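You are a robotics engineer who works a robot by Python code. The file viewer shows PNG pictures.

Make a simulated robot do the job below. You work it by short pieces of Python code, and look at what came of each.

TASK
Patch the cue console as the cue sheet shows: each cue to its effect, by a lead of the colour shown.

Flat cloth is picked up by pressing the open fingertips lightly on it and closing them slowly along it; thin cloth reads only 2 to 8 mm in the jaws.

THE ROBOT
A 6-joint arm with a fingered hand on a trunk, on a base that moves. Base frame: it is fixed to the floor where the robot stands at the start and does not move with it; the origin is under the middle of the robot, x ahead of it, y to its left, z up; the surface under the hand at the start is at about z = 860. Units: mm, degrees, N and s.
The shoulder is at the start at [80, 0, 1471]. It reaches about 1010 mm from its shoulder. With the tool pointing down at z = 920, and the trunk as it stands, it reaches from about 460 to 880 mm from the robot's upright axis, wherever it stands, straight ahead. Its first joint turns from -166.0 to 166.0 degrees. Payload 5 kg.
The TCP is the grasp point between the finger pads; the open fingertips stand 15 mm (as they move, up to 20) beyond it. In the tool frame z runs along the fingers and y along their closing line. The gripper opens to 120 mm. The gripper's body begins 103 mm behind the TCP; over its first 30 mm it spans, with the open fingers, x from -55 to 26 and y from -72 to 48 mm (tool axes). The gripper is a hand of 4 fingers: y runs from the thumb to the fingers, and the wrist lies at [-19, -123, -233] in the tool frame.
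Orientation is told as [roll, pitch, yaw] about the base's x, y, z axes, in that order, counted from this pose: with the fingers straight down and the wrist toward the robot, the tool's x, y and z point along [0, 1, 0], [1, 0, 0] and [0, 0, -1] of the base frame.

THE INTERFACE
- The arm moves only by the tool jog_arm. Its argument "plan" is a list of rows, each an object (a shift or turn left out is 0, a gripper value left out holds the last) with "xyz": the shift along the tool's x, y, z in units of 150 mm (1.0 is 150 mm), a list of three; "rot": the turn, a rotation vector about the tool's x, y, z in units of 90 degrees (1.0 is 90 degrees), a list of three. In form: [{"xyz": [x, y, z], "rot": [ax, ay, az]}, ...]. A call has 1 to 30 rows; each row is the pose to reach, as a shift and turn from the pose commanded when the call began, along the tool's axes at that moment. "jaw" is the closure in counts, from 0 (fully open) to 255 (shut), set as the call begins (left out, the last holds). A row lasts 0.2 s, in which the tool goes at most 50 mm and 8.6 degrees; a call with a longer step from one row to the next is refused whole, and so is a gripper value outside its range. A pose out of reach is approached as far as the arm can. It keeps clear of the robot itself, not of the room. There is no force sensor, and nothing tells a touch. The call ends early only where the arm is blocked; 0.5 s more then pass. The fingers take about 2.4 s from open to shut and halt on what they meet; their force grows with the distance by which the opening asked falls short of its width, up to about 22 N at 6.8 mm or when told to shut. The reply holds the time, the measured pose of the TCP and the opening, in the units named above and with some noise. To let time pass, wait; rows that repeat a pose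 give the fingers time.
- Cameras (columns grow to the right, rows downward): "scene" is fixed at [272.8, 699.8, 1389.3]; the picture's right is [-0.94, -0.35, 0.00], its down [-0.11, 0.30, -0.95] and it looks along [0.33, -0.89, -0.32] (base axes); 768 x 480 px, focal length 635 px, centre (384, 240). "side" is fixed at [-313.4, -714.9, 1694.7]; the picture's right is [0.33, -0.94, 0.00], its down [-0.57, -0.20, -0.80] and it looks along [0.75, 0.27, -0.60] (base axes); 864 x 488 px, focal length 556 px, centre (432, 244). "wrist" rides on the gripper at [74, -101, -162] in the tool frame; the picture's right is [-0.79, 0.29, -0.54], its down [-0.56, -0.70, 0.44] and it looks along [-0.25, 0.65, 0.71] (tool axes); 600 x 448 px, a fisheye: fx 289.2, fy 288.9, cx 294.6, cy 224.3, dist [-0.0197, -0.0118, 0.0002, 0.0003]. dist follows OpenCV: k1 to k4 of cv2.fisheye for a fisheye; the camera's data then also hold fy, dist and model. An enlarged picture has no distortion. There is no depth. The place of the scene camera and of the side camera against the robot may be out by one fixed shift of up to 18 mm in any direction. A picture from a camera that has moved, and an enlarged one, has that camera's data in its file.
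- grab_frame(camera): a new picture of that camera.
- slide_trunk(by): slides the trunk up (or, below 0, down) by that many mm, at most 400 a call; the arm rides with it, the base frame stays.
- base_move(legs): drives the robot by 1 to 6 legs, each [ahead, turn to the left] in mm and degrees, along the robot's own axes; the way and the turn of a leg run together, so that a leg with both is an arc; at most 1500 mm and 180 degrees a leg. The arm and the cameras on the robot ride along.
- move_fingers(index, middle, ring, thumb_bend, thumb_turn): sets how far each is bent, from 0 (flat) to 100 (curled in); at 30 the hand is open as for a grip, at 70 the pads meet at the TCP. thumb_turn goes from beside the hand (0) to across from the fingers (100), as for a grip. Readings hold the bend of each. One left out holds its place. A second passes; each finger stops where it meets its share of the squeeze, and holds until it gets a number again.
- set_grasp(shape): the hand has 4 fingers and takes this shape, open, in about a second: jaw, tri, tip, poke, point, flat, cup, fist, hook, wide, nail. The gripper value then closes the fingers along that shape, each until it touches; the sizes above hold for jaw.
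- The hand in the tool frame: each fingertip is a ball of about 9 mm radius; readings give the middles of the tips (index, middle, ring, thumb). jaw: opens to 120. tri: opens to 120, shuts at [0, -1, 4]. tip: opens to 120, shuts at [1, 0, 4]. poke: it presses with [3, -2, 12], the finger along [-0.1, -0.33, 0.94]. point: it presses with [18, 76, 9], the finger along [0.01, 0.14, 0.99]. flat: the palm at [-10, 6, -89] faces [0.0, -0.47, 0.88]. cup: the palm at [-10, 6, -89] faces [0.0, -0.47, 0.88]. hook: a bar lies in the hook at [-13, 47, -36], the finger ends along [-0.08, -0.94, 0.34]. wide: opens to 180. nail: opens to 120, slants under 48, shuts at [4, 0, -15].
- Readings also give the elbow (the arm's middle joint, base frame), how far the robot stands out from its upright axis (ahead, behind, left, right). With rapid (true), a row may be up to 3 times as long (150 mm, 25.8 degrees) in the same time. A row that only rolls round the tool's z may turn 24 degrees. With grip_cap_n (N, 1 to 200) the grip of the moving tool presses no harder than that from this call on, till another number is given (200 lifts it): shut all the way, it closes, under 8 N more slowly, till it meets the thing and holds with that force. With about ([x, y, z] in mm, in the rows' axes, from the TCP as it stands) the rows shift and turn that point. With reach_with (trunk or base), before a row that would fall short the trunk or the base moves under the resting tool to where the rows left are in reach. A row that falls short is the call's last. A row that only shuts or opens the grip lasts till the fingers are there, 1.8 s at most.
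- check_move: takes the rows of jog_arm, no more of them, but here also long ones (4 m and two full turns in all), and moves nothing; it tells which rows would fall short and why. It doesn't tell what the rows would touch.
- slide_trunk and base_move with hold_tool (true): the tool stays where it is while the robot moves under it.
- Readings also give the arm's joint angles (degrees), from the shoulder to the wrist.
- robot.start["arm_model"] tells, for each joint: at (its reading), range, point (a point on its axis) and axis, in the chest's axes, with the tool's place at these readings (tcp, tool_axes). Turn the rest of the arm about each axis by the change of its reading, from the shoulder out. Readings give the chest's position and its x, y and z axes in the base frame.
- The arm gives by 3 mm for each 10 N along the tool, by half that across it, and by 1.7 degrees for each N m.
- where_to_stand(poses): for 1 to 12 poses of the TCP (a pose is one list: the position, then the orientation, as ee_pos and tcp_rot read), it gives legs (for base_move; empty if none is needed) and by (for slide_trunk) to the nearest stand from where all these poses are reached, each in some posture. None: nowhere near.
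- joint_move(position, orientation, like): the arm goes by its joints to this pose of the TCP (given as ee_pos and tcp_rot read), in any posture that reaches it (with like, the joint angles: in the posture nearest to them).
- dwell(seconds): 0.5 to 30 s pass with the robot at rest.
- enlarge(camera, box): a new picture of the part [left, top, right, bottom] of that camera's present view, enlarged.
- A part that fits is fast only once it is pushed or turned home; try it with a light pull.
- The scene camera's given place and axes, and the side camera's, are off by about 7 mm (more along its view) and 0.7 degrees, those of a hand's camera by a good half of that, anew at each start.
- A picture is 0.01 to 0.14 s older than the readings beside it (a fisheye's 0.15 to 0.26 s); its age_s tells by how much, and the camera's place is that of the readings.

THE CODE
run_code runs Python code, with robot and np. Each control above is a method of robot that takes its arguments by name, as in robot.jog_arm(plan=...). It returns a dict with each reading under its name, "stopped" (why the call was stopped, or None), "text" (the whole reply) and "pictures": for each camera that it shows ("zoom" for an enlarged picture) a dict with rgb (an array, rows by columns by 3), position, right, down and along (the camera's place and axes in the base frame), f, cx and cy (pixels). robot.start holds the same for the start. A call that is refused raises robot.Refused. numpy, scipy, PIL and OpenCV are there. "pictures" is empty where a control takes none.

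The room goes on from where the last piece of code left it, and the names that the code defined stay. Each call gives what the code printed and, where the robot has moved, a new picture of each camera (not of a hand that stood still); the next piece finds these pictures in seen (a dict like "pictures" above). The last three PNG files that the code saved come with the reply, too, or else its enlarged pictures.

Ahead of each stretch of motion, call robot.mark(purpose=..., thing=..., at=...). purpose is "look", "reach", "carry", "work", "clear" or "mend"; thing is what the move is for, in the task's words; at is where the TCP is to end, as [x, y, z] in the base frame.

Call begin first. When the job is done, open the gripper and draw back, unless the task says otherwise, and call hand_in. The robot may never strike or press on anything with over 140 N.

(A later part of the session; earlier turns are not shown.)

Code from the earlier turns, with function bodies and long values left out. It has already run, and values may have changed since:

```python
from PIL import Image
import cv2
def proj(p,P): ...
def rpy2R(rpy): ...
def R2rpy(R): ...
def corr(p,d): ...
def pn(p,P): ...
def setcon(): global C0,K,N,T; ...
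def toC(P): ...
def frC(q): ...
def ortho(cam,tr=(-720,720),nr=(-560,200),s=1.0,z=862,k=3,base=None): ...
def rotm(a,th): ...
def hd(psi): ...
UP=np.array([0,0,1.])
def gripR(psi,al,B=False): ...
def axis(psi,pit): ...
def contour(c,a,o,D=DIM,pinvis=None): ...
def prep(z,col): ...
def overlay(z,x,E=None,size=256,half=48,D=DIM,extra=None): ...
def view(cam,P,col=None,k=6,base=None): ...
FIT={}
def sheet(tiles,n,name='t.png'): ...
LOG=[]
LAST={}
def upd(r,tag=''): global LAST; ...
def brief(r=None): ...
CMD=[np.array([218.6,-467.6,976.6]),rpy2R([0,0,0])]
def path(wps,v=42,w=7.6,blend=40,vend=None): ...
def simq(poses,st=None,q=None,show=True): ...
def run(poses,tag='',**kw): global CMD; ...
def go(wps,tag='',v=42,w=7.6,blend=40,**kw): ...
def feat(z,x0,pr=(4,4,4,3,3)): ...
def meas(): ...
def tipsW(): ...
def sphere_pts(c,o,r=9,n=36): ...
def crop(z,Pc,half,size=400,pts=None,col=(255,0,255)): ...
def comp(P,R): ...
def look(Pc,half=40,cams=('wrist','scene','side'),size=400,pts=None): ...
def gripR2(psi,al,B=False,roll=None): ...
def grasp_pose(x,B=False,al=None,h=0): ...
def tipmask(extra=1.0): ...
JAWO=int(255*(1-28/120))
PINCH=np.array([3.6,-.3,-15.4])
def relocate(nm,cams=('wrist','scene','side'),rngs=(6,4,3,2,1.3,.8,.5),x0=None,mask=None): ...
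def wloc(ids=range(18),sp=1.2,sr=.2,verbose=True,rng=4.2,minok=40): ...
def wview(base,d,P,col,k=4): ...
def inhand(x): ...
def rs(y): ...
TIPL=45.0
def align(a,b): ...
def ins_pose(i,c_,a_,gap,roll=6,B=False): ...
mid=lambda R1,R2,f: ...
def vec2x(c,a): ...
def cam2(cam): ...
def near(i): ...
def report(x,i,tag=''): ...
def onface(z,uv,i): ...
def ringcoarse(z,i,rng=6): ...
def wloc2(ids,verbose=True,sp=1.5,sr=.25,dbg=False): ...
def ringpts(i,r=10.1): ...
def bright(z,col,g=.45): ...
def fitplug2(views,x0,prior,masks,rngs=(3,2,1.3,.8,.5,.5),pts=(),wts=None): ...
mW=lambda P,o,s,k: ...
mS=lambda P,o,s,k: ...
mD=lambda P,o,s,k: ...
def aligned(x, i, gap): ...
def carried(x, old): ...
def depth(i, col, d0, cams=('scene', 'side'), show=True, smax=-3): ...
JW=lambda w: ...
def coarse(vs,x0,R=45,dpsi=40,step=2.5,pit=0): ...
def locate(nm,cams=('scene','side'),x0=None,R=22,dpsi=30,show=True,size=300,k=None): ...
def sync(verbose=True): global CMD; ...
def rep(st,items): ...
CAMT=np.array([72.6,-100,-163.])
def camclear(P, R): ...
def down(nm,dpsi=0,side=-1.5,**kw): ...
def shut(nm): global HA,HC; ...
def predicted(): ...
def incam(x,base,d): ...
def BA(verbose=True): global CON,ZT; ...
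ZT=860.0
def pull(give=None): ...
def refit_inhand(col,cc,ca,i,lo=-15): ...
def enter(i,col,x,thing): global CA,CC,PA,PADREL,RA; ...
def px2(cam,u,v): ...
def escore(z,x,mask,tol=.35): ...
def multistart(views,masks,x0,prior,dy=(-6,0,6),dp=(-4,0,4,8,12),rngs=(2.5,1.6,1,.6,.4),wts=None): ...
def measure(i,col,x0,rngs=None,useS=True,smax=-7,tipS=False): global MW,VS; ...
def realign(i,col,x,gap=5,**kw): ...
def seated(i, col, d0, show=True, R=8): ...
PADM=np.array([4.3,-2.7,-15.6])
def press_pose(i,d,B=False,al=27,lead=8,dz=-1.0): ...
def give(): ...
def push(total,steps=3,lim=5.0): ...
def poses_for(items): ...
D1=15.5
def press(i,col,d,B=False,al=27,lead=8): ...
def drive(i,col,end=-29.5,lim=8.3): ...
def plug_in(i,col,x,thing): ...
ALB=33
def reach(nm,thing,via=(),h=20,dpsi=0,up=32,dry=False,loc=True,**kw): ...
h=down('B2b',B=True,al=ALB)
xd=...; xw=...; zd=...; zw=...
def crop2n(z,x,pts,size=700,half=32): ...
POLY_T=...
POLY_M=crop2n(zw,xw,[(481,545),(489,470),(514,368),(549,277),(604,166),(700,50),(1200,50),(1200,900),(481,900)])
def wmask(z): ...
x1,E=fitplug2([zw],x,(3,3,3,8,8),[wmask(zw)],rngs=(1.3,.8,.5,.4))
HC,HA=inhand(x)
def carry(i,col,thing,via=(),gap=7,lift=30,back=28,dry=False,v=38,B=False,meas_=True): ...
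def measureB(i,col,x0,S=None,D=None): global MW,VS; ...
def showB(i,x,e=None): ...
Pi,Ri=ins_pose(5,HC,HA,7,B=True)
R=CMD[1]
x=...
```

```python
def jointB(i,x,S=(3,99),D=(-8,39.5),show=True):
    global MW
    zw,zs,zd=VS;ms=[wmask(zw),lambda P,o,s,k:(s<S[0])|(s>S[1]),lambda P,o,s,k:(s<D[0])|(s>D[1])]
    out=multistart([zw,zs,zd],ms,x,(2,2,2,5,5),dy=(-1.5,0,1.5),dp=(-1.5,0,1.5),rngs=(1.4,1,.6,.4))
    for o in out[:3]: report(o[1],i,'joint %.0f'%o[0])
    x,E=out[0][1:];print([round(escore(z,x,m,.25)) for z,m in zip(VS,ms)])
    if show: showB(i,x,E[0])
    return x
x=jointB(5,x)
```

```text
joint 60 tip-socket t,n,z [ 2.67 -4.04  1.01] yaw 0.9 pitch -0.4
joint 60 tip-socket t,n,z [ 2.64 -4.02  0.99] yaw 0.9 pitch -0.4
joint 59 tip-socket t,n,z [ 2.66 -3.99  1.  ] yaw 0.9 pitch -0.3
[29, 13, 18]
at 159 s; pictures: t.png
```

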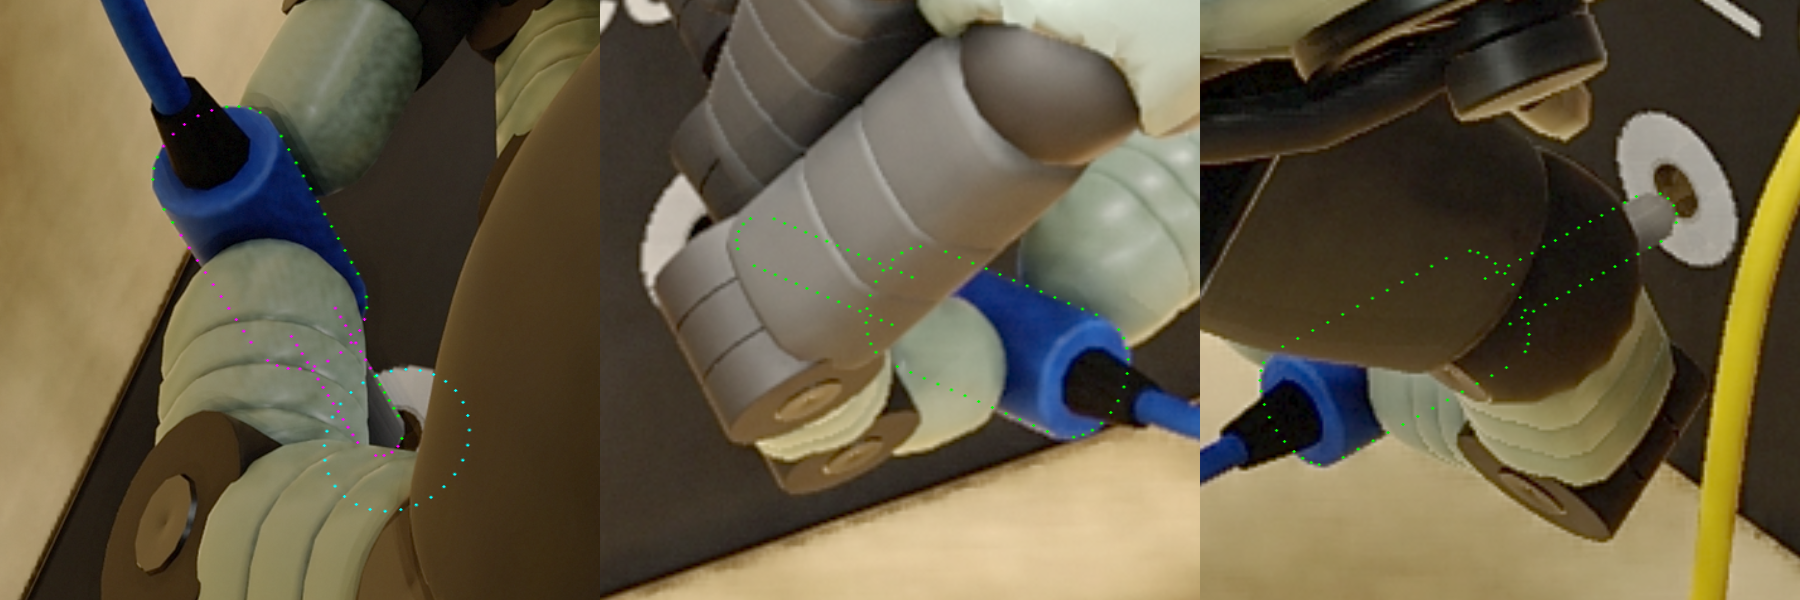

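```python
def refit_inhandB(col,cc,ca,i):
    base=robot.grab_frame(camera='wrist')['pictures']['wrist'];d=MW[1];cp,cR=cam2(corr(base,d))
    x0=vec2x(cp+cR@cc,cR@ca);zw=bright(wview(base,d,x0[:3]+6*N,col,5),col,.7);wm=wmask(zw);m=lambda P,o,s,k:wm(P,o)&(s<16)
    a=axis(*x0[3:]);out=[]
    for sh in(0,-2.5,-5,-8,-11):
        xs=x0.copy();xs[:3]+=sh*a;x,E=fitplug2([zw],xs,(2,2,2,3,3),[m],rngs=(1.5,1,.6,.4));out.append((escore(zw,x,m,.2),x,E))
    sc,x,E=max(out,key=lambda o:o[0]);c2,a2=incam(x,base,d);slip=(c2-cc)@ca;ang=np.degrees(np.arccos(np.clip(a2@ca,-1,1)))
    print('slip %.1f ang %.1f score %.0f'%(slip,ang,sc));return slip,ang,overlay(zw,x,E[0],450,36)
def enter(i,col,x,thing,B=False):
    global PA,RA,CC,CA
    d1=13.5 if B else D1
    robot.mark(purpose='work',thing=thing,at=(K[i]-36*N).round().tolist())
    CC,CA=incam(x,MW[0],MW[1]);a=axis(*x[3:]);gap=-((x[:3]+TIPL*a-K[i])@N)
    PA,RA=aligned(x,i,0);P0,R0_=CMD;Pg=PA-N*gap
    g1=min(4,gap);big=np.linalg.norm(Pg-P0)>2.5
    ps=([(P0+(Pg-P0)*.55+N*(gap-g1)*.3,mid(R0_,RA,.55))] if big else [])+[(PA-N*(g1+(gap-g1)*.4),RA)]+[(PA+N*d,RA) for d in(-g1*.8,-1,1.5,5,9,d1-1.5,d1)]
    r=run(ps,'enter')
    slip,ang,t=(refit_inhandB if B else refit_inhand)(col,CC,CA,i)
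    return d1+slip-.7,ang,t
def press_pose(i,d,B=False,al=None,lead=None,dz=-1.0):
    R=gripR2(1,33,True,-5) if B else gripR(8,27)
    return K[i]+N*(d-TIPL-26)+UP*dz-R@PADM,R
d,ang,t=enter(5,'b',x,'plug the blue lead into cue 6',B=True);d=d+.7-max(0,give());print(d)
o,t1=depth(5,'b',d,('scene','side'),show=False);sheet([t]+t1,3)
```

```text
t=161.1 stop=None C=[ 74.3 -26.4 899.5] w=6.2 q=[52.0, 44.8, 0.0, 52.6, 41.2, -83.3, -124.4] chest=[0.6, 0.7, 1373.2] err(C)=[0.2 0.3 0.9] rot=[0.08 0.39 0.11]
   tips [[5.4, 10.9, -13.7], [-12.4, -3.4, -70.1], [-33.2, -5.3, -77.6], [3.1, -17.5, -16.1]] bend [74.0, 100.0, 100.0, 48.0, 100.0]
slip -0.3 ang 0.8 score 21
13.229878501523213
scene depth 10.6 tilt [-0.27 -0.66] n 7 21
side depth 11.5 tilt [-0.18  0.12] n 8 13
at 161 s; pictures: scene, wrist, side, t.png
```

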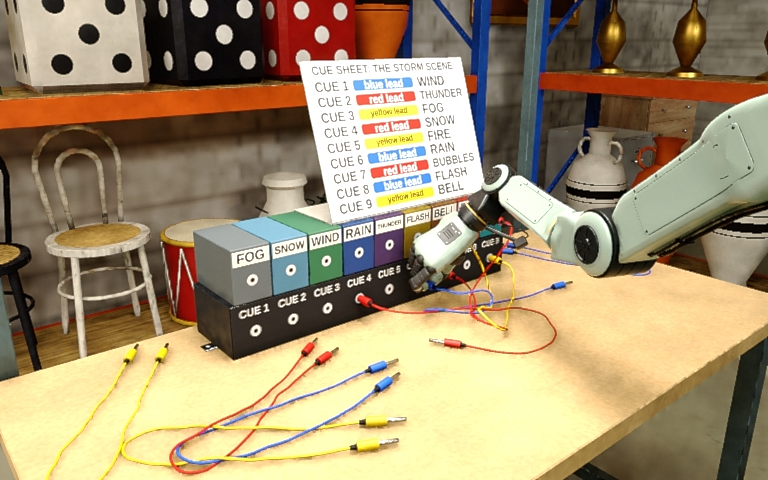

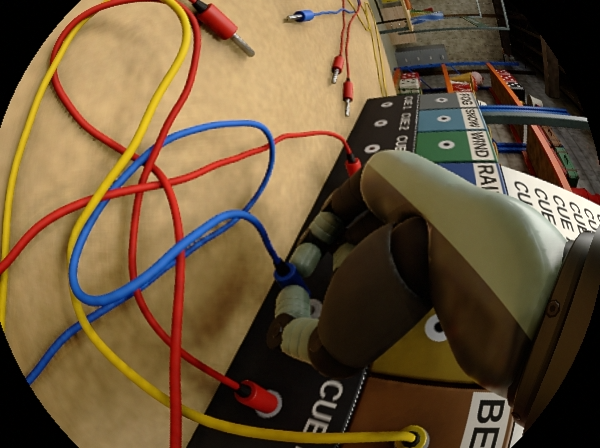

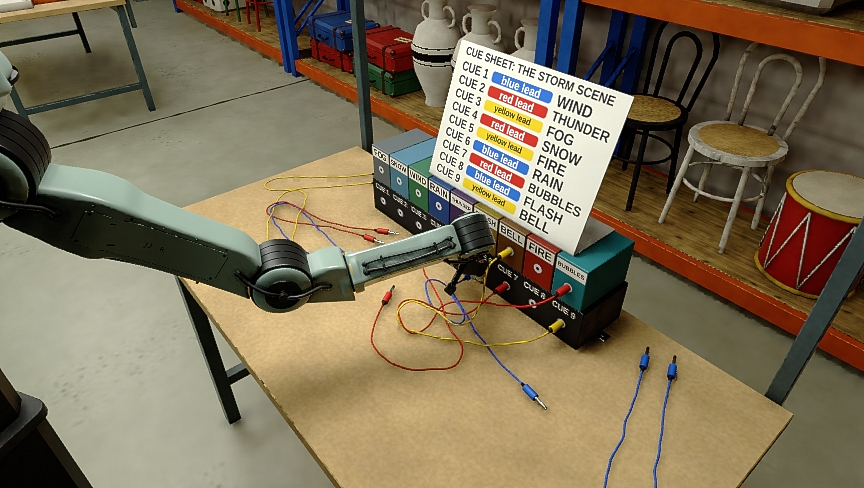

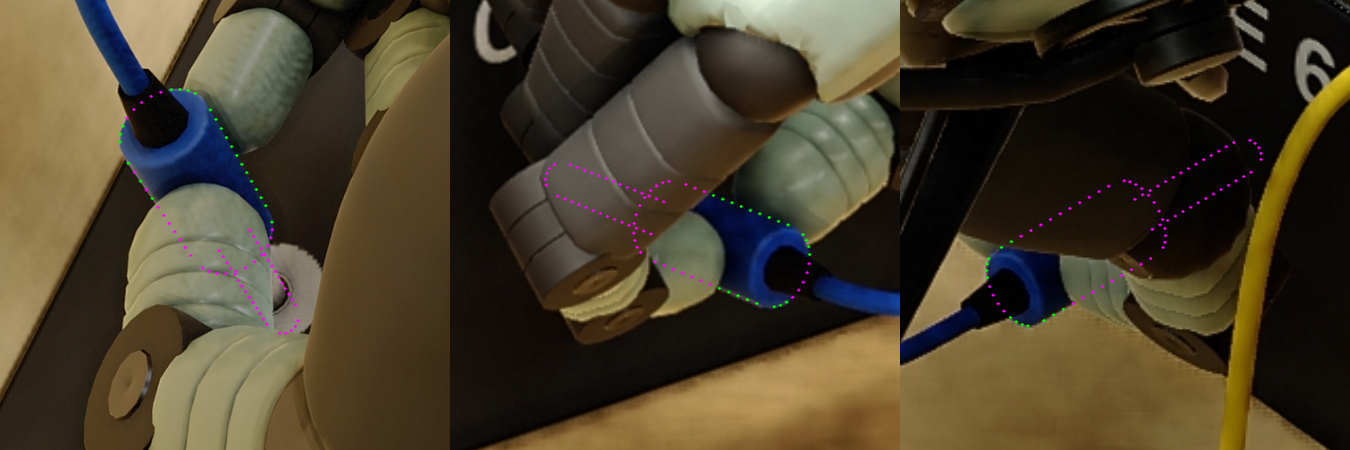

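```python
d=press(5,'b',11.3,B=True);print(d)
o,t1=depth(5,'b',d,('scene','side'),show=False);sheet(look(K[5]-22*N,cams=('wrist',),size=450,half=34)+t1,3)
```

```text
t=163.3 stop=None C=[ 73.3 -48.6 894.7] w=15.8 q=[55.8, 43.7, 0.0, 50.1, 51.6, -85.4, -125.4] chest=[0.9, 0.4, 1373.2] err(C)=[ 0.5 -1.1  1. ] rot=[-0.1  -0.18 -0.16]
   tips [[4.1, 17.7, -13.2], [-11.1, -3.6, -56.1], [-33.0, -9.5, -65.9], [3.2, -19.0, -16.5]] bend [73.0, 93.0, 95.0, 48.0, 100.0]
t=164.4 stop=None C=[ 73.3 -48.8 894.8] w=0.1 q=[55.8, 43.7, 0.0, 50.1, 51.5, -85.5, -125.3] chest=[0.8, 0.5, 1373.2] err(C)=[ 0.5 -1.2  1.1] rot=[-0.02 -0.08 -0.21]
   tips [[6.3, 8.8, -15.3], [-11.1, -3.6, -56.1], [-33.0, -9.5, -65.9], [3.0, -9.5, -15.8]] bend [75.0, 93.0, 95.0, 54.0, 100.0]
t=165.5 stop=None C=[ 72.7 -40.9 896. ] w=0.1 q=[55.5, 45.4, 0.0, 46.8, 51.6, -84.3, -126.4] chest=[0.5, 0.8, 1373.2] err(C)=[ 0.2 -0.9  3. ] rot=[-0.02 -0.08 -0.21]
   tips [[5.7, 5.5, -16.1], [-11.8, -4.1, -65.2], [-33.1, -6.6, -74.0], [3.1, -9.7, -16.9]] bend [76.0, 98.0, 100.0, 52.0, 100.0]
t=166.6 stop=None C=[ 73.4 -34.2 894.9] w=0.1 q=[55.1, 47.0, 0.0, 43.6, 51.6, -83.2, -127.3] chest=[-1.0, 1.3, 1373.5] err(C)=[ 0.8 -1.8  3.3] rot=[-0.02 -0.08 -0.21]
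   tips [[5.7, 5.5, -16.1], [-11.8, -4.1, -65.2], [-33.1, -6.6, -74.0], [3.1, -9.7, -16.9]] bend [76.0, 98.0, 100.0, 52.0, 100.0]
t=167.6 stop=None C=[ 74.5 -27.  894.9] w=0.1 q=[54.9, 48.9, 0.0, 39.9, 51.8, -81.9, -128.6] chest=[-1.3, 0.5, 1373.4] err(C)=[ 2.3 -2.1  3.4] rot=[-0.02 -0.08 -0.21]
   tips [[5.7, 5.5, -16.1], [-11.8, -4.1, -65.2], [-33.1, -6.6, -74.0], [3.1, -9.7, -16.9]] bend [77.0, 98.0, 100.0, 52.0, 100.0]
t=168.5 stop=None C=[ 75.  -20.8 897.3] w=0.1 q=[54.7, 51.0, 0.0, 36.0, 51.9, -80.6, -129.9] chest=[-1.7, 0.7, 1372.4] err(C)=[ 3.7 -3.4  5.8] rot=[ 0.07 -0.08 -0.27]
   tips [[5.9, 3.3, -17.7], [-11.8, -4.1, -65.2], [-33.1, -6.6, -74.0], [3.3, -9.9, -18.6]] bend [77.0, 98.0, 100.0, 52.0, 100.0]
29.5
scene depth 17.5 tilt [0. 0.] n 0 0
side depth 17.5 tilt [0. 0.] n 0 0
at 169 s; pictures: scene, wrist, side, t.png
```

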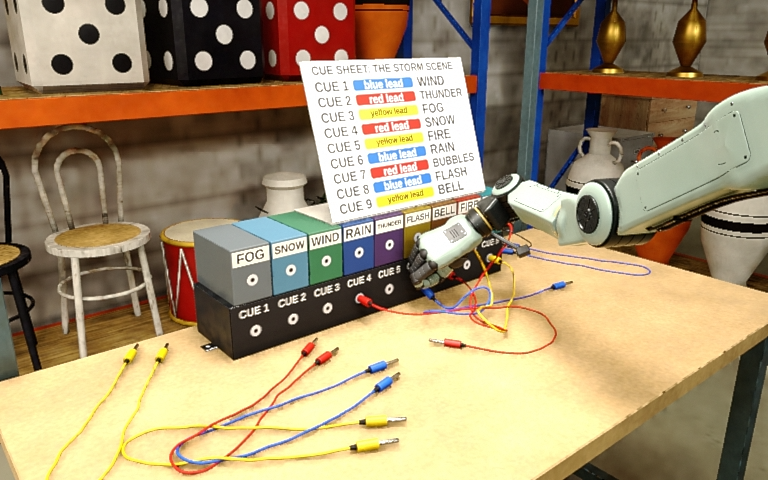

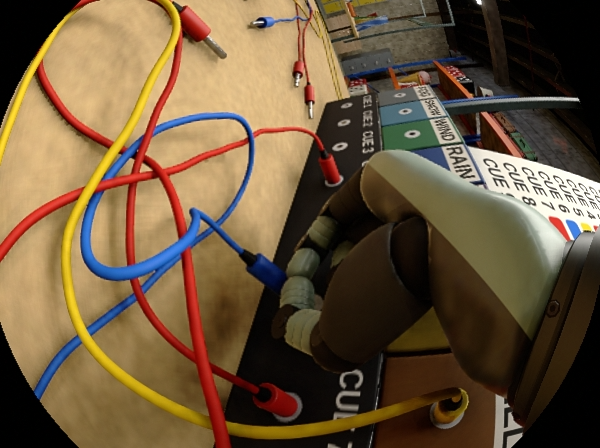

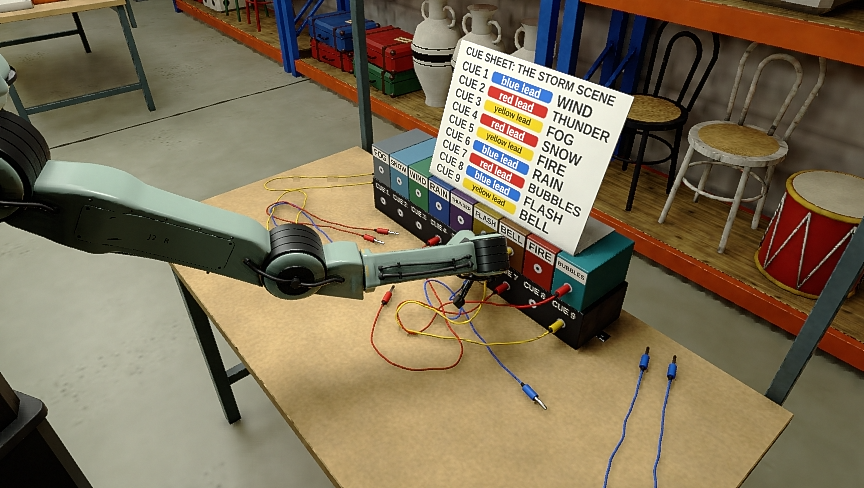

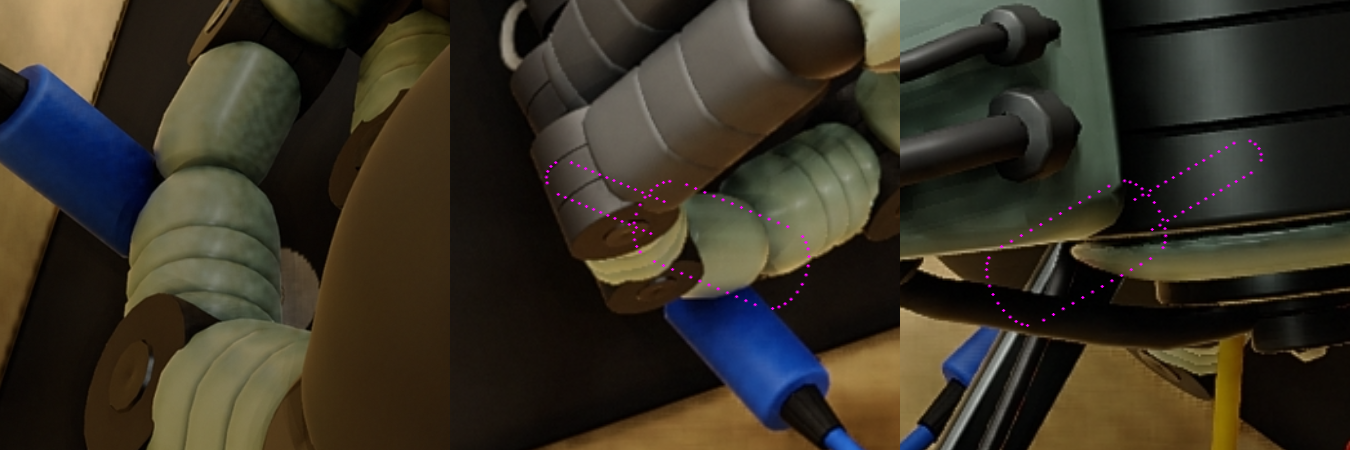

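```python
base,dW,obs=wloc2([0,1,2,3,6,9,10,11,12,15])
zs=view('scene',K[5]-30*N-15*UP,'b');zw=wview(base,dW,K[5]-30*N-15*UP,'b',3.5)
best=None
for pit in(15,20,25,30,35):
  for yw in(-8,0,8):
    for dd in(0,4,8):
        a=axis(yw,pit);xs=np.r_[K[5]+a*(dd-TIPL),yw,pit];m=lambda P,o,s,k:(s<8)
        x,E=fitplug2([zw,zs],xs,(4,4,4,8,8),[m,m],rngs=(3,2,1,.5));sc=escore(zw,x,m,.3)+escore(zs,x,m,.3)
        if best is None or sc>best[0]: best=(sc,x,E)
sc,x,E=best;report(x,5,'%.0f'%sc);print('centre',toC(x[:3])-toC(K[5]),'pads',[toC(t)-toC(K[5]) for t in tipsW()[[0,3]]])
sheet([overlay(bright(zw,'b',.6),x,E[0],600,50,extra=ringpts(5)),overlay(bright(zs,'b',.6),x,E[1],600,50,extra=ringpts(5))],2)
```

```text
wloc [0, 1, 2, 6, 9, 10, 11] [ 1.85 -0.14  0.1  -0.1   0.02 -0.05] rms 0.14
42 tip-socket t,n,z [0.38 5.14 1.77] yaw 2.6 pitch 22.9
centre [ -1.53 -36.26 -15.76] pads [array([ -5.29, -33.85,   2.15]), array([  9.68, -33.34,   4.53])]
at 169 s; pictures: t.png
```

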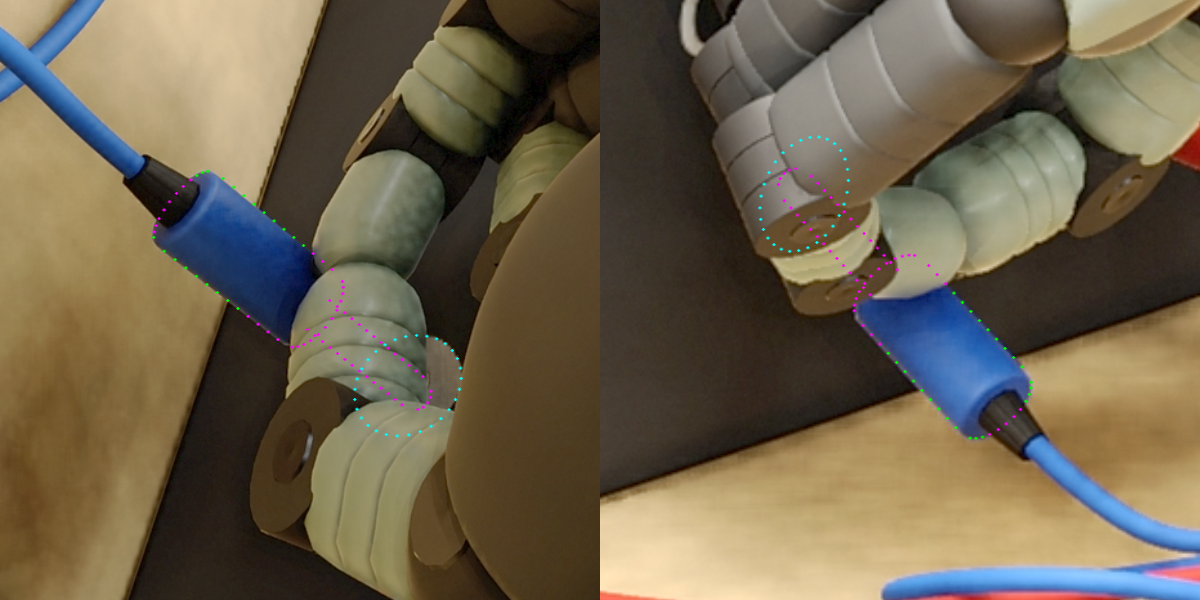

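```python
robot.mark(purpose='mend',thing='the blue plug that sagged in cue 6',at=(K[5]-34*N-20*UP).round().tolist())
P,R=CMD;e=meas()[0]-P;R2=gripR2(0,44,True,0)
pad0=P+e+R@PADM;pad1=K[5]-42*N+5*UP
ps=[(P+e*.6,R),(P+e+UP*1.5,R)]+[(pad0+(pad1-pad0)*f+UP*1.5*(1-f)-mid(R,R2,f)@PADM,mid(R,R2,f)) for f in(.25,.65,1)]
simq(ps);r=run(ps,'ease off',jaw=JAWO);upd(robot.dwell(seconds=0.5))
def hanging(i,col,x0):
    base,dW,obs=wloc2([j for j in range(18) if -5<=j%9-i%9<=1])
    zs=view('scene',x0[:3],col);zw=wview(base,dW,x0[:3],col,3.5);zd=view('side',x0[:3],col);best=None;tm=tipmask();m=lambda P,o,s,k:(s<16)&tm(P,o)
    for pit in(5,12,19,26,33):
      for yw in(-6,0,6):
        for dd in(2,6):
            a=axis(yw,pit);xs=np.r_[K[i]+a*(dd-TIPL),yw,pit]
            x,E=fitplug2([zw,zs],xs,(4,4,4,8,8),[m,m],rngs=(3,2,1,.5));sc=escore(zw,x,m,.3)+escore(zs,x,m,.3)
            if best is None or sc>best[0]: best=(sc,x,E)
    sc,x,E=best;report(x,i,'%.0f'%sc);print('centre',toC(x[:3])-toC(K[i]),'pads',[toC(t)-toC(K[i]) for t in tipsW()[[0,3]]])
    sheet([overlay(bright(z,col,.6),x,e,500,50,extra=ringpts(i)) for z,e in zip([zw,zs,zd],E+[None])],3);return x
x=hanging(5,'b',x)
```

```text
rows 5 maxerr 0.0 qmin [  55.   40.   36.   52.  -81. -132.] qmax [  55.   51.   57.   52.  -79. -129.] maxstep 8 elbow [  53. -486. 1084.]
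t=170.4 stop=None C=[ 73.  -27.9 903.3] w=28.7 q=[55.1, 39.2, 0.0, 57.5, 52.4, -79.5, -132.2] chest=[0.7, -0.6, 1373.6] err(C)=[-0.6  0.2  1.3] rot=[ 0.22 -0.2   0.08]
   tips [[2.6, 24.4, -15.1], [-11.5, -4.3, -56.0], [-32.9, -9.3, -64.8], [3.0, -24.1, -15.4]] bend [71.0, 93.0, 95.0, 48.0, 100.0]
wloc [0, 1, 2, 6, 9, 10, 14] [ 0.13 -0.31  0.64 -0.04  0.02  0.01] rms 0.31
45 tip-socket t,n,z [-0.29  2.42  1.83] yaw 3.5 pitch 26.0
centre [ -2.74 -37.96 -17.88] pads [array([-27.27, -40.15,   7.33]), array([ 21.23, -40.74,   7.18])]
at 178 s; pictures: scene, wrist, side, t.png
```

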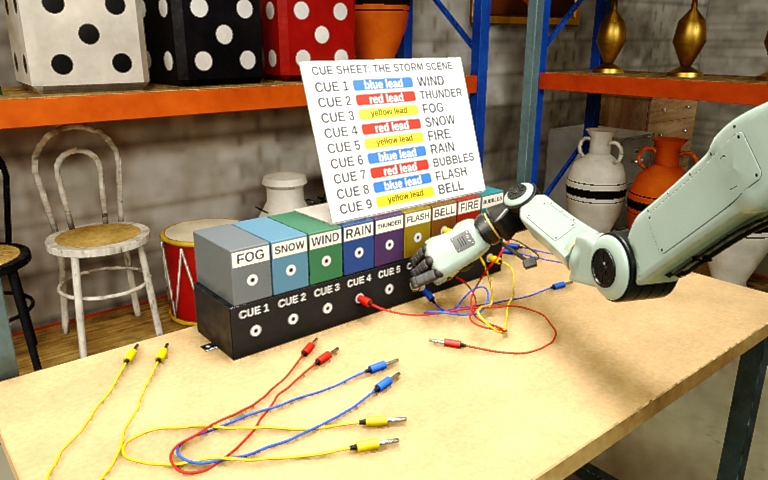

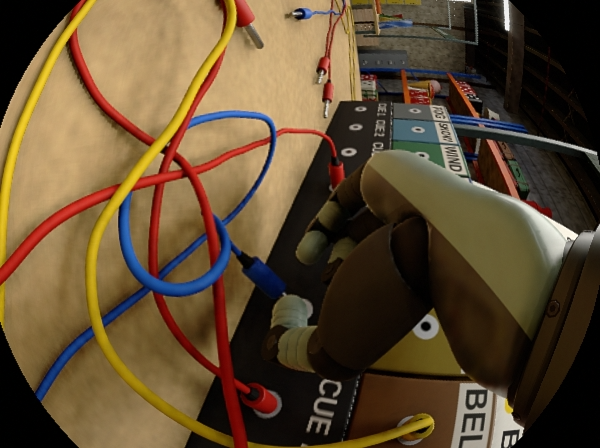

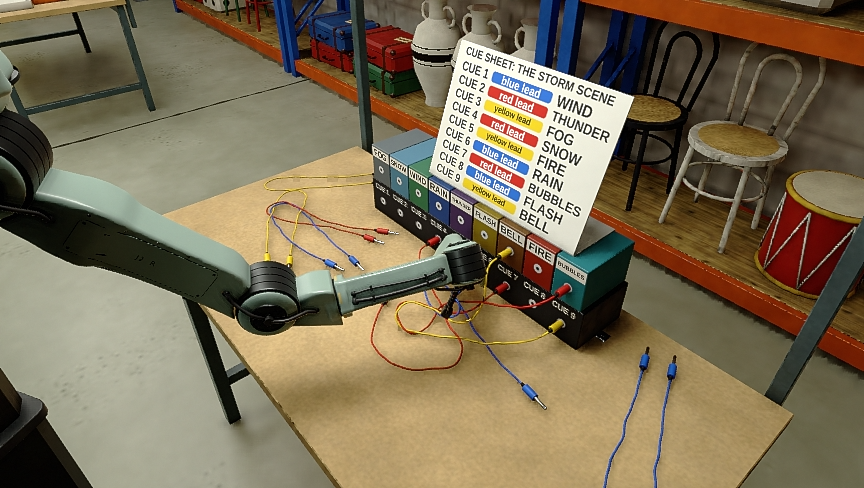

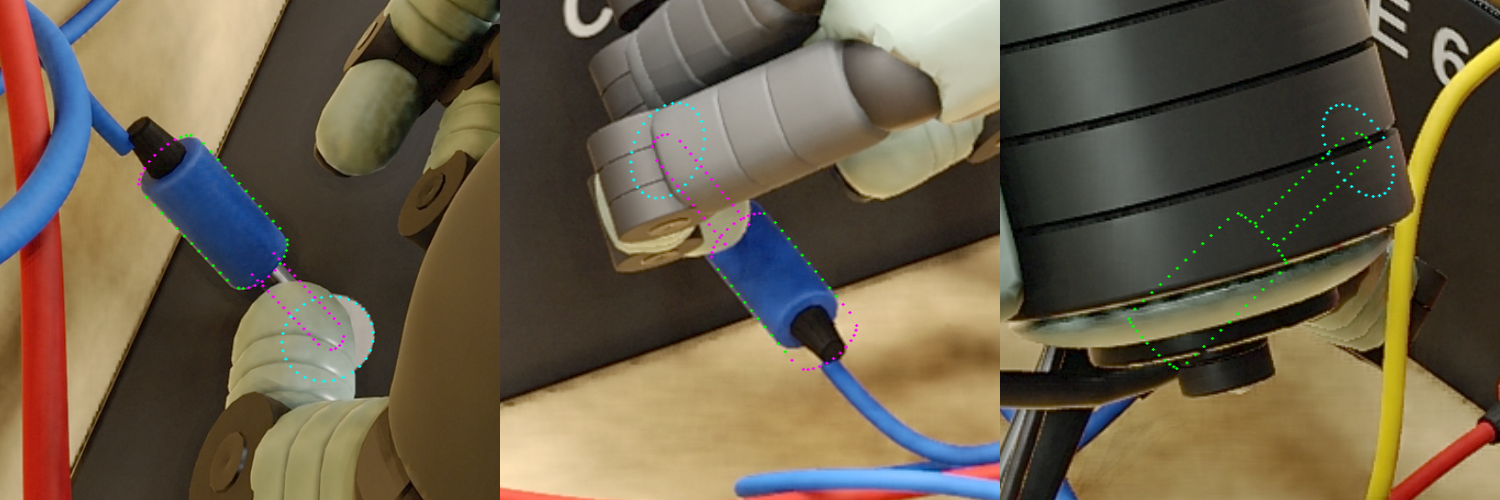

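```python
tl=[];c=K[5]-32*N-15*UP
for k in range(4):
    z=view('scene',c);tl.append(crop(bright(prep(z,'b'),'b',.6),c,45,330,ringpts(5),(0,255,255)))
for k in range(4):
    b=robot.grab_frame(camera='wrist')['pictures']['wrist'];z=view('wrist',c,'b',k=3.5,base=b);tl.append(crop(bright(z,'b',.6),c,45,330,ringpts(5),(0,255,255)))
sheet(tl,4)
```

```text
at 179 s; pictures: t.png
```

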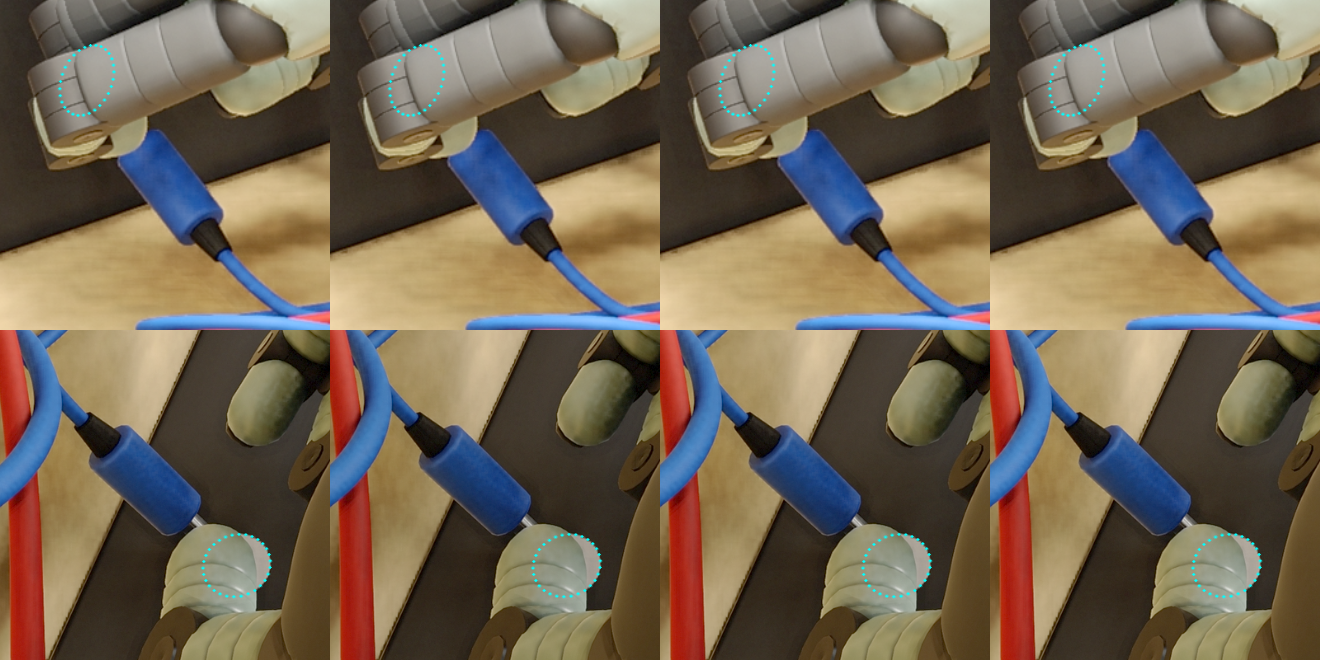

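```python
x=hanging(5,'b',x)
a=axis(*x[3:]);upp=UP-(UP@a)*a;upp/=np.linalg.norm(upp)
R2=gripR2(x[3]*.5,53,True,-2);pad1=x[:3]-4.5*a+3.0*upp
P2=pad1-R2@np.array([3.6,-1.2,-15.4]);print('cam',toC(P2+R2@CAMT),'pads z',pad1[2])
if 15<x[4]<35 and x[2]>880:
    r=go([(P2,R2)],'around',v=12,w=4)
    r=run([tuple(CMD)],'close',jaw=255,grip_cap_n=6)
    c=x[:3];sheet(look(c,cams=('wrist','scene'),size=500,half=42),2,'g.png')
```

```text
wloc [0, 1, 2, 6, 9, 10, 14] [ 0.26 -0.34  0.57 -0.04  0.01  0.01] rms 0.34
56 tip-socket t,n,z [0.1  3.67 1.72] yaw 2.4 pitch 28.5
centre [ -1.54 -35.85 -19.74] pads [array([-27.27, -40.15,   7.33]), array([ 21.23, -40.74,   7.18])]
cam [ 171.06 -202.67  916.21] pads z 885.959907256595
rows 5 maxerr 0.0 qmin [  55.   35.   56.   53.  -79. -143.] qmax [  56.   39.   57.   61.  -72. -134.] maxstep 3 elbow [  48. -509. 1062.]
t=179.9 stop=None C=[ 74.  -27.2 880.6] w=28.7 q=[56.4, 35.0, 0.0, 56.4, 60.7, -72.3, -142.8] chest=[0.4, -0.4, 1373.6] err(C)=[ 0.7 -0.4  1. ] rot=[-0.12  0.    0.04]
   tips [[2.6, 24.4, -15.1], [-11.5, -4.3, -56.0], [-32.9, -9.3, -64.8], [3.0, -24.1, -15.4]] bend [71.0, 93.0, 95.0, 48.0, 100.0]
t=182.0 stop=None C=[ 74.3 -26.9 880.6] w=0.1 q=[56.4, 35.0, 0.0, 56.3, 60.7, -72.3, -142.8] chest=[0.5, -0.6, 1373.6] err(C)=[ 1.  -0.1  1. ] rot=[-0.12  0.    0.04]
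   tips [[5.5, 6.5, -13.9], [-11.5, -4.3, -56.0], [-32.9, -9.3, -64.8], [2.7, -10.8, -16.3]] bend [76.0, 93.0, 95.0, 53.0, 100.0]
at 182 s; pictures: scene, wrist, side, t.png, g.png
```

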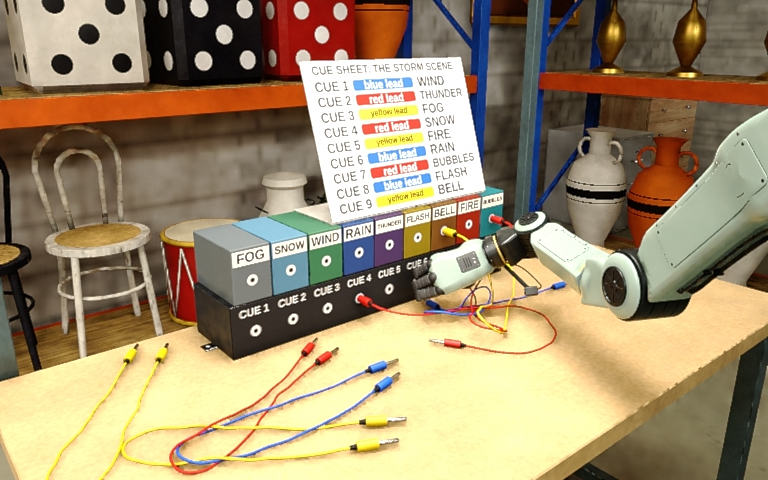

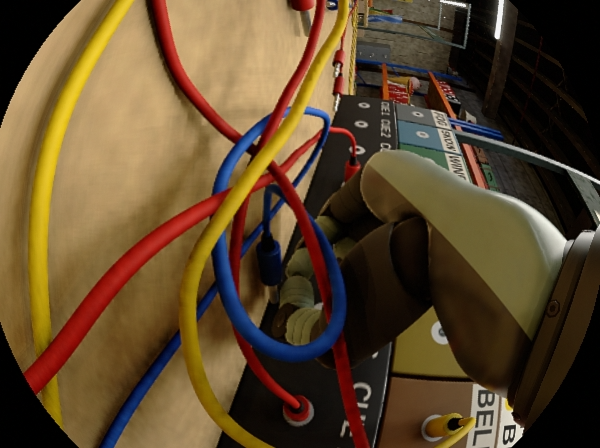

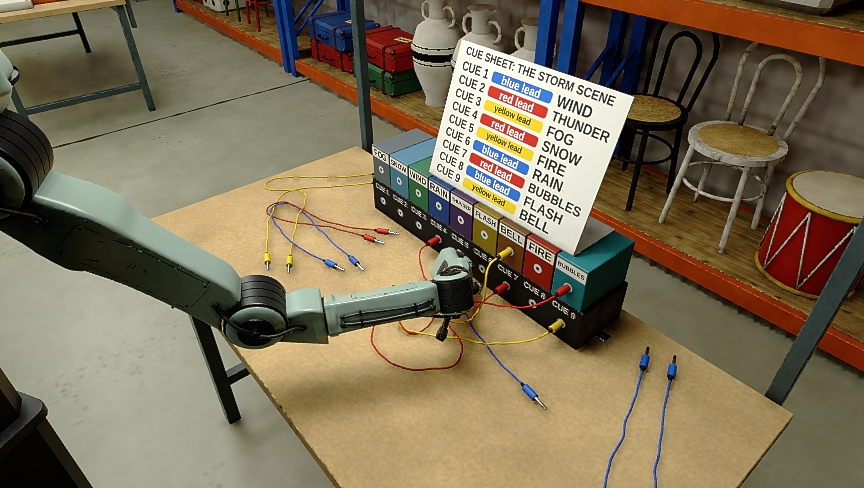

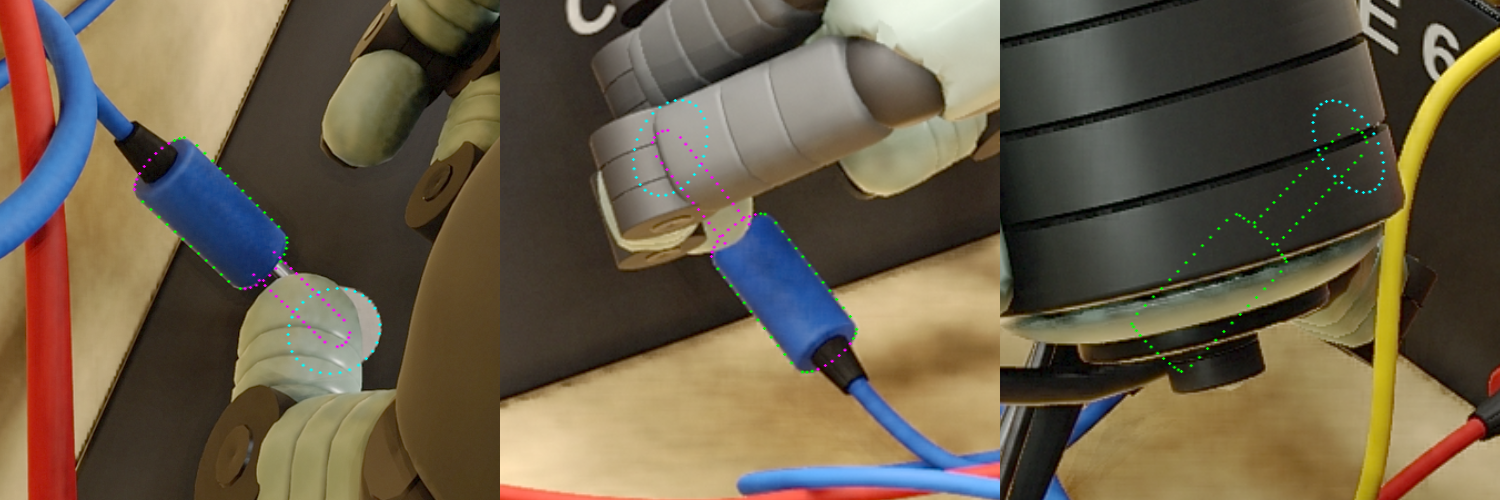

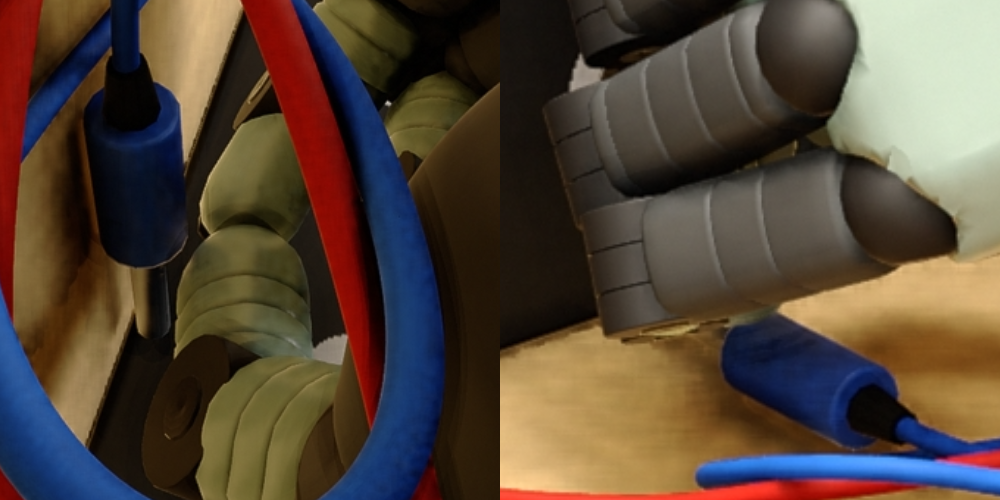

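```python
rec=[l for l in LOG if l[0]=='close' and abs(l[1]['clock']-154.2)<.2][0][1];Pq,Rq=np.array(rec['ee_pos']),rpy2R(rec['tcp_rot'])
for nm,uv in(('ring PIP',(630,78)),('ring DIP',(370,82))):
    q=crop2n(zd,xd,[uv],700,45)[0];o=zd['position'];d=zd['along']+q[0]*zd['right']+q[1]*zd['down']
    ot,dt=Rq.T@(o-Pq),Rq.T@d
    for xx in(-44,-47):
        p=ot+dt*(xx-ot[0])/dt[0];print(nm,p,[round((p-[3.6,-3,-15.4])@[-np.cos(a),0,np.sin(a)]+10.5*np.sin(a),1) for a in np.radians([25,30,33,38])])
tl=locate('B2b',('wrist','scene'),x0=(68,-45,10),size=450)
```

```text
ring PIP [-44.    27.72 -39.17] [np.float64(37.5), np.float64(34.6), np.float64(32.7), np.float64(29.3)]
ring PIP [-47.    26.33 -40.39] [np.float64(39.7), np.float64(36.6), np.float64(34.5), np.float64(31.0)]
ring DIP [-44.    -6.47 -49.62] [np.float64(33.1), np.float64(29.4), np.float64(27.0), np.float64(22.9)]
ring DIP [-47.    -7.74 -50.81] [np.float64(35.3), np.float64(31.4), np.float64(28.9), np.float64(24.5)]
B2b ('wrist', 'scene') [ 74.66 -51.29 867.21] psi 4.2 score 1.23 n [37, 45] moved 285.0
at 182 s; pictures: t.png
```

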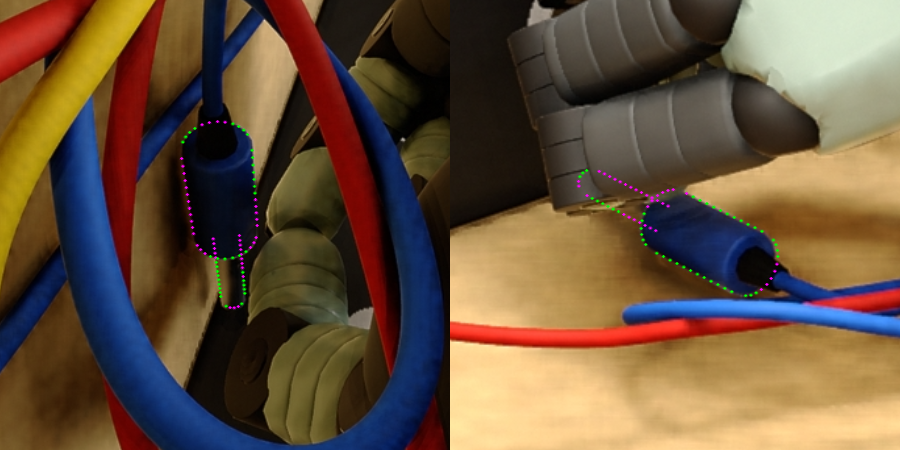

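```python
BACK=4.0
Rm=rotm(T,np.radians(22))@gripR(-90,0);print('z',Rm[:,2]@N,Rm[2,2],'y',Rm[:,1]@N)
if Rm[:,2]@N<0: Rm=rotm(T,np.radians(-22))@gripR(-90,0)
Pg,Rg=grasp_pose(FIT['B2b']);R=CMD[1]
via=[(frC([72,-95,950]),Rm)]
ps=reach('B2b','',via=via,dry=True,up=42)
for P,R in ps[::2]:
    pts=toC(P+np.array([[5,50,-46],[-45,30,-40],[2,-52,-25],[72,-100,-163],[3,0,-15]])@R.T);print('maxn %.0f minz %.0f'%(pts[:,1].max(),pts[:,2].min()),end='; ')
```

```text
z 0.374606593415912 -0.9271838545667874 y 0.9271838545667874
rows 30 maxerr 0.0 qmin [  31.   15.   56.  -39.  -81. -143.] qmax [ 57.  35. 100.  61. -54. 104.] maxstep 11 elbow [ -37. -607.  991.]
cam 39.1 59.2
maxn -31 minz 886; maxn -41 minz 929; maxn -42 minz 932; maxn -45 minz 933; maxn -50 minz 935; maxn -58 minz 940; maxn -63 minz 946; maxn -65 minz 952; maxn -61 minz 944; maxn -60 minz 937; maxn -60 minz 932; maxn -62 minz 928; maxn -64 minz 925; maxn -58 minz 918; maxn -54 minz 891;
at 182 s; pictures: none, as the robot has not moved
```

```python
import inspect
print('PINCH',PINCH,'PADM',PADM,'TIPL',TIPL,'ZT',ZT,'CAMT',CAMT,'JAWO',JAWO)
print({k:(toC(v[:3]).round(0).tolist(),round(v[3])) for k,v in FIT.items()})
print([toC(k).round(1).tolist() for k in K])
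print([(toC(p).round(),R2rpy(r)) for p,r in via])
```

```text
PINCH [  3.6  -0.3 -15.4] PADM [  4.3  -2.7 -15.6] TIPL 45.0 ZT 860.0 CAMT [  72.6 -100.  -163. ] JAWO 195
{'Y1a': ([-487.0, 119.0, 868.0], 36), 'Y1b': ([-444.0, 88.0, 868.0], 36), 'R1a': ([-235.0, -56.0, 868.0], 55), 'R1b': ([-232.0, -100.0, 868.0], 70), 'B1a': ([-179.0, -183.0, 868.0], 93), 'B1b': ([-206.0, -232.0, 868.0], 76), 'Y2a': ([-279.0, -304.0, 868.0], 122), 'Y2b': ([-324.0, -340.0, 868.0], 114), 'R2a': ([115.0, -149.0, 868.0], -100), 'R2b': ([-19.0, -202.0, 868.0], -32), 'R3a': ([-18.0, -328.0, 868.0], -107), 'R3b': ([-8.0, -379.0, 868.0], -102), 'Y3a': ([241.0, -41.0, 868.0], 15), 'Y3b': ([286.0, -85.0, 868.0], 11), 'B2a': ([362.0, -149.0, 867.0], 95), 'B2b': ([75.0, -51.0, 867.0], 4), 'B3a': ([459.0, 74.0, 867.0], -23), 'B3b': ([507.0, 94.0, 867.0], -23)}
[[-304.9, 0.0, 905.2], [-228.7, -0.0, 905.2], [-152.5, -0.0, 905.2], [-76.2, -0.0, 905.2], [0.0, 0.0, 905.2], [76.2, 0.0, 905.2], [152.5, 0.0, 905.2], [228.7, 0.0, 905.2], [304.9, -0.0, 905.2], [-304.9, 0.0, 1000.5], [-228.7, 0.0, 1000.5], [-152.5, 0.0, 1000.5], [-76.2, 0.0, 1000.5], [-0.0, 0.0, 1000.5], [76.2, 0.0, 1000.5], [152.5, 0.0, 1000.5], [228.7, 0.0, 1000.5], [304.9, 0.0, 1000.5]]
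[(array([ 72., -95., 950.]), array([  0.  , -22.  , -30.09]))]
at 182 s; pictures: none, as the robot has not moved
```

```python
Image.fromarray(ortho('side',s=1.0)).save('a.png');Image.fromarray(ortho('scene',s=1.0)).save('b.png')
Image.fromarray(robot.grab_frame(camera='scene')['pictures']['scene']['rgb']).save('c.png')
brief()
```

```text
t=182.0 stop=None C=[ 74.3 -26.9 880.6] w=0.1 q=[56.4, 35.0, 0.0, 56.3, 60.7, -72.3, -142.8] chest=[0.5, -0.6, 1373.6] err(C)=[ 1.  -0.1  1. ] rot=[-0.12  0.    0.04]
   tips [[5.5, 6.5, -13.9], [-11.5, -4.3, -56.0], [-32.9, -9.3, -64.8], [2.7, -10.8, -16.3]] bend [76.0, 93.0, 95.0, 53.0, 100.0]
at 182 s; pictures: a.png, b.png, c.png
```

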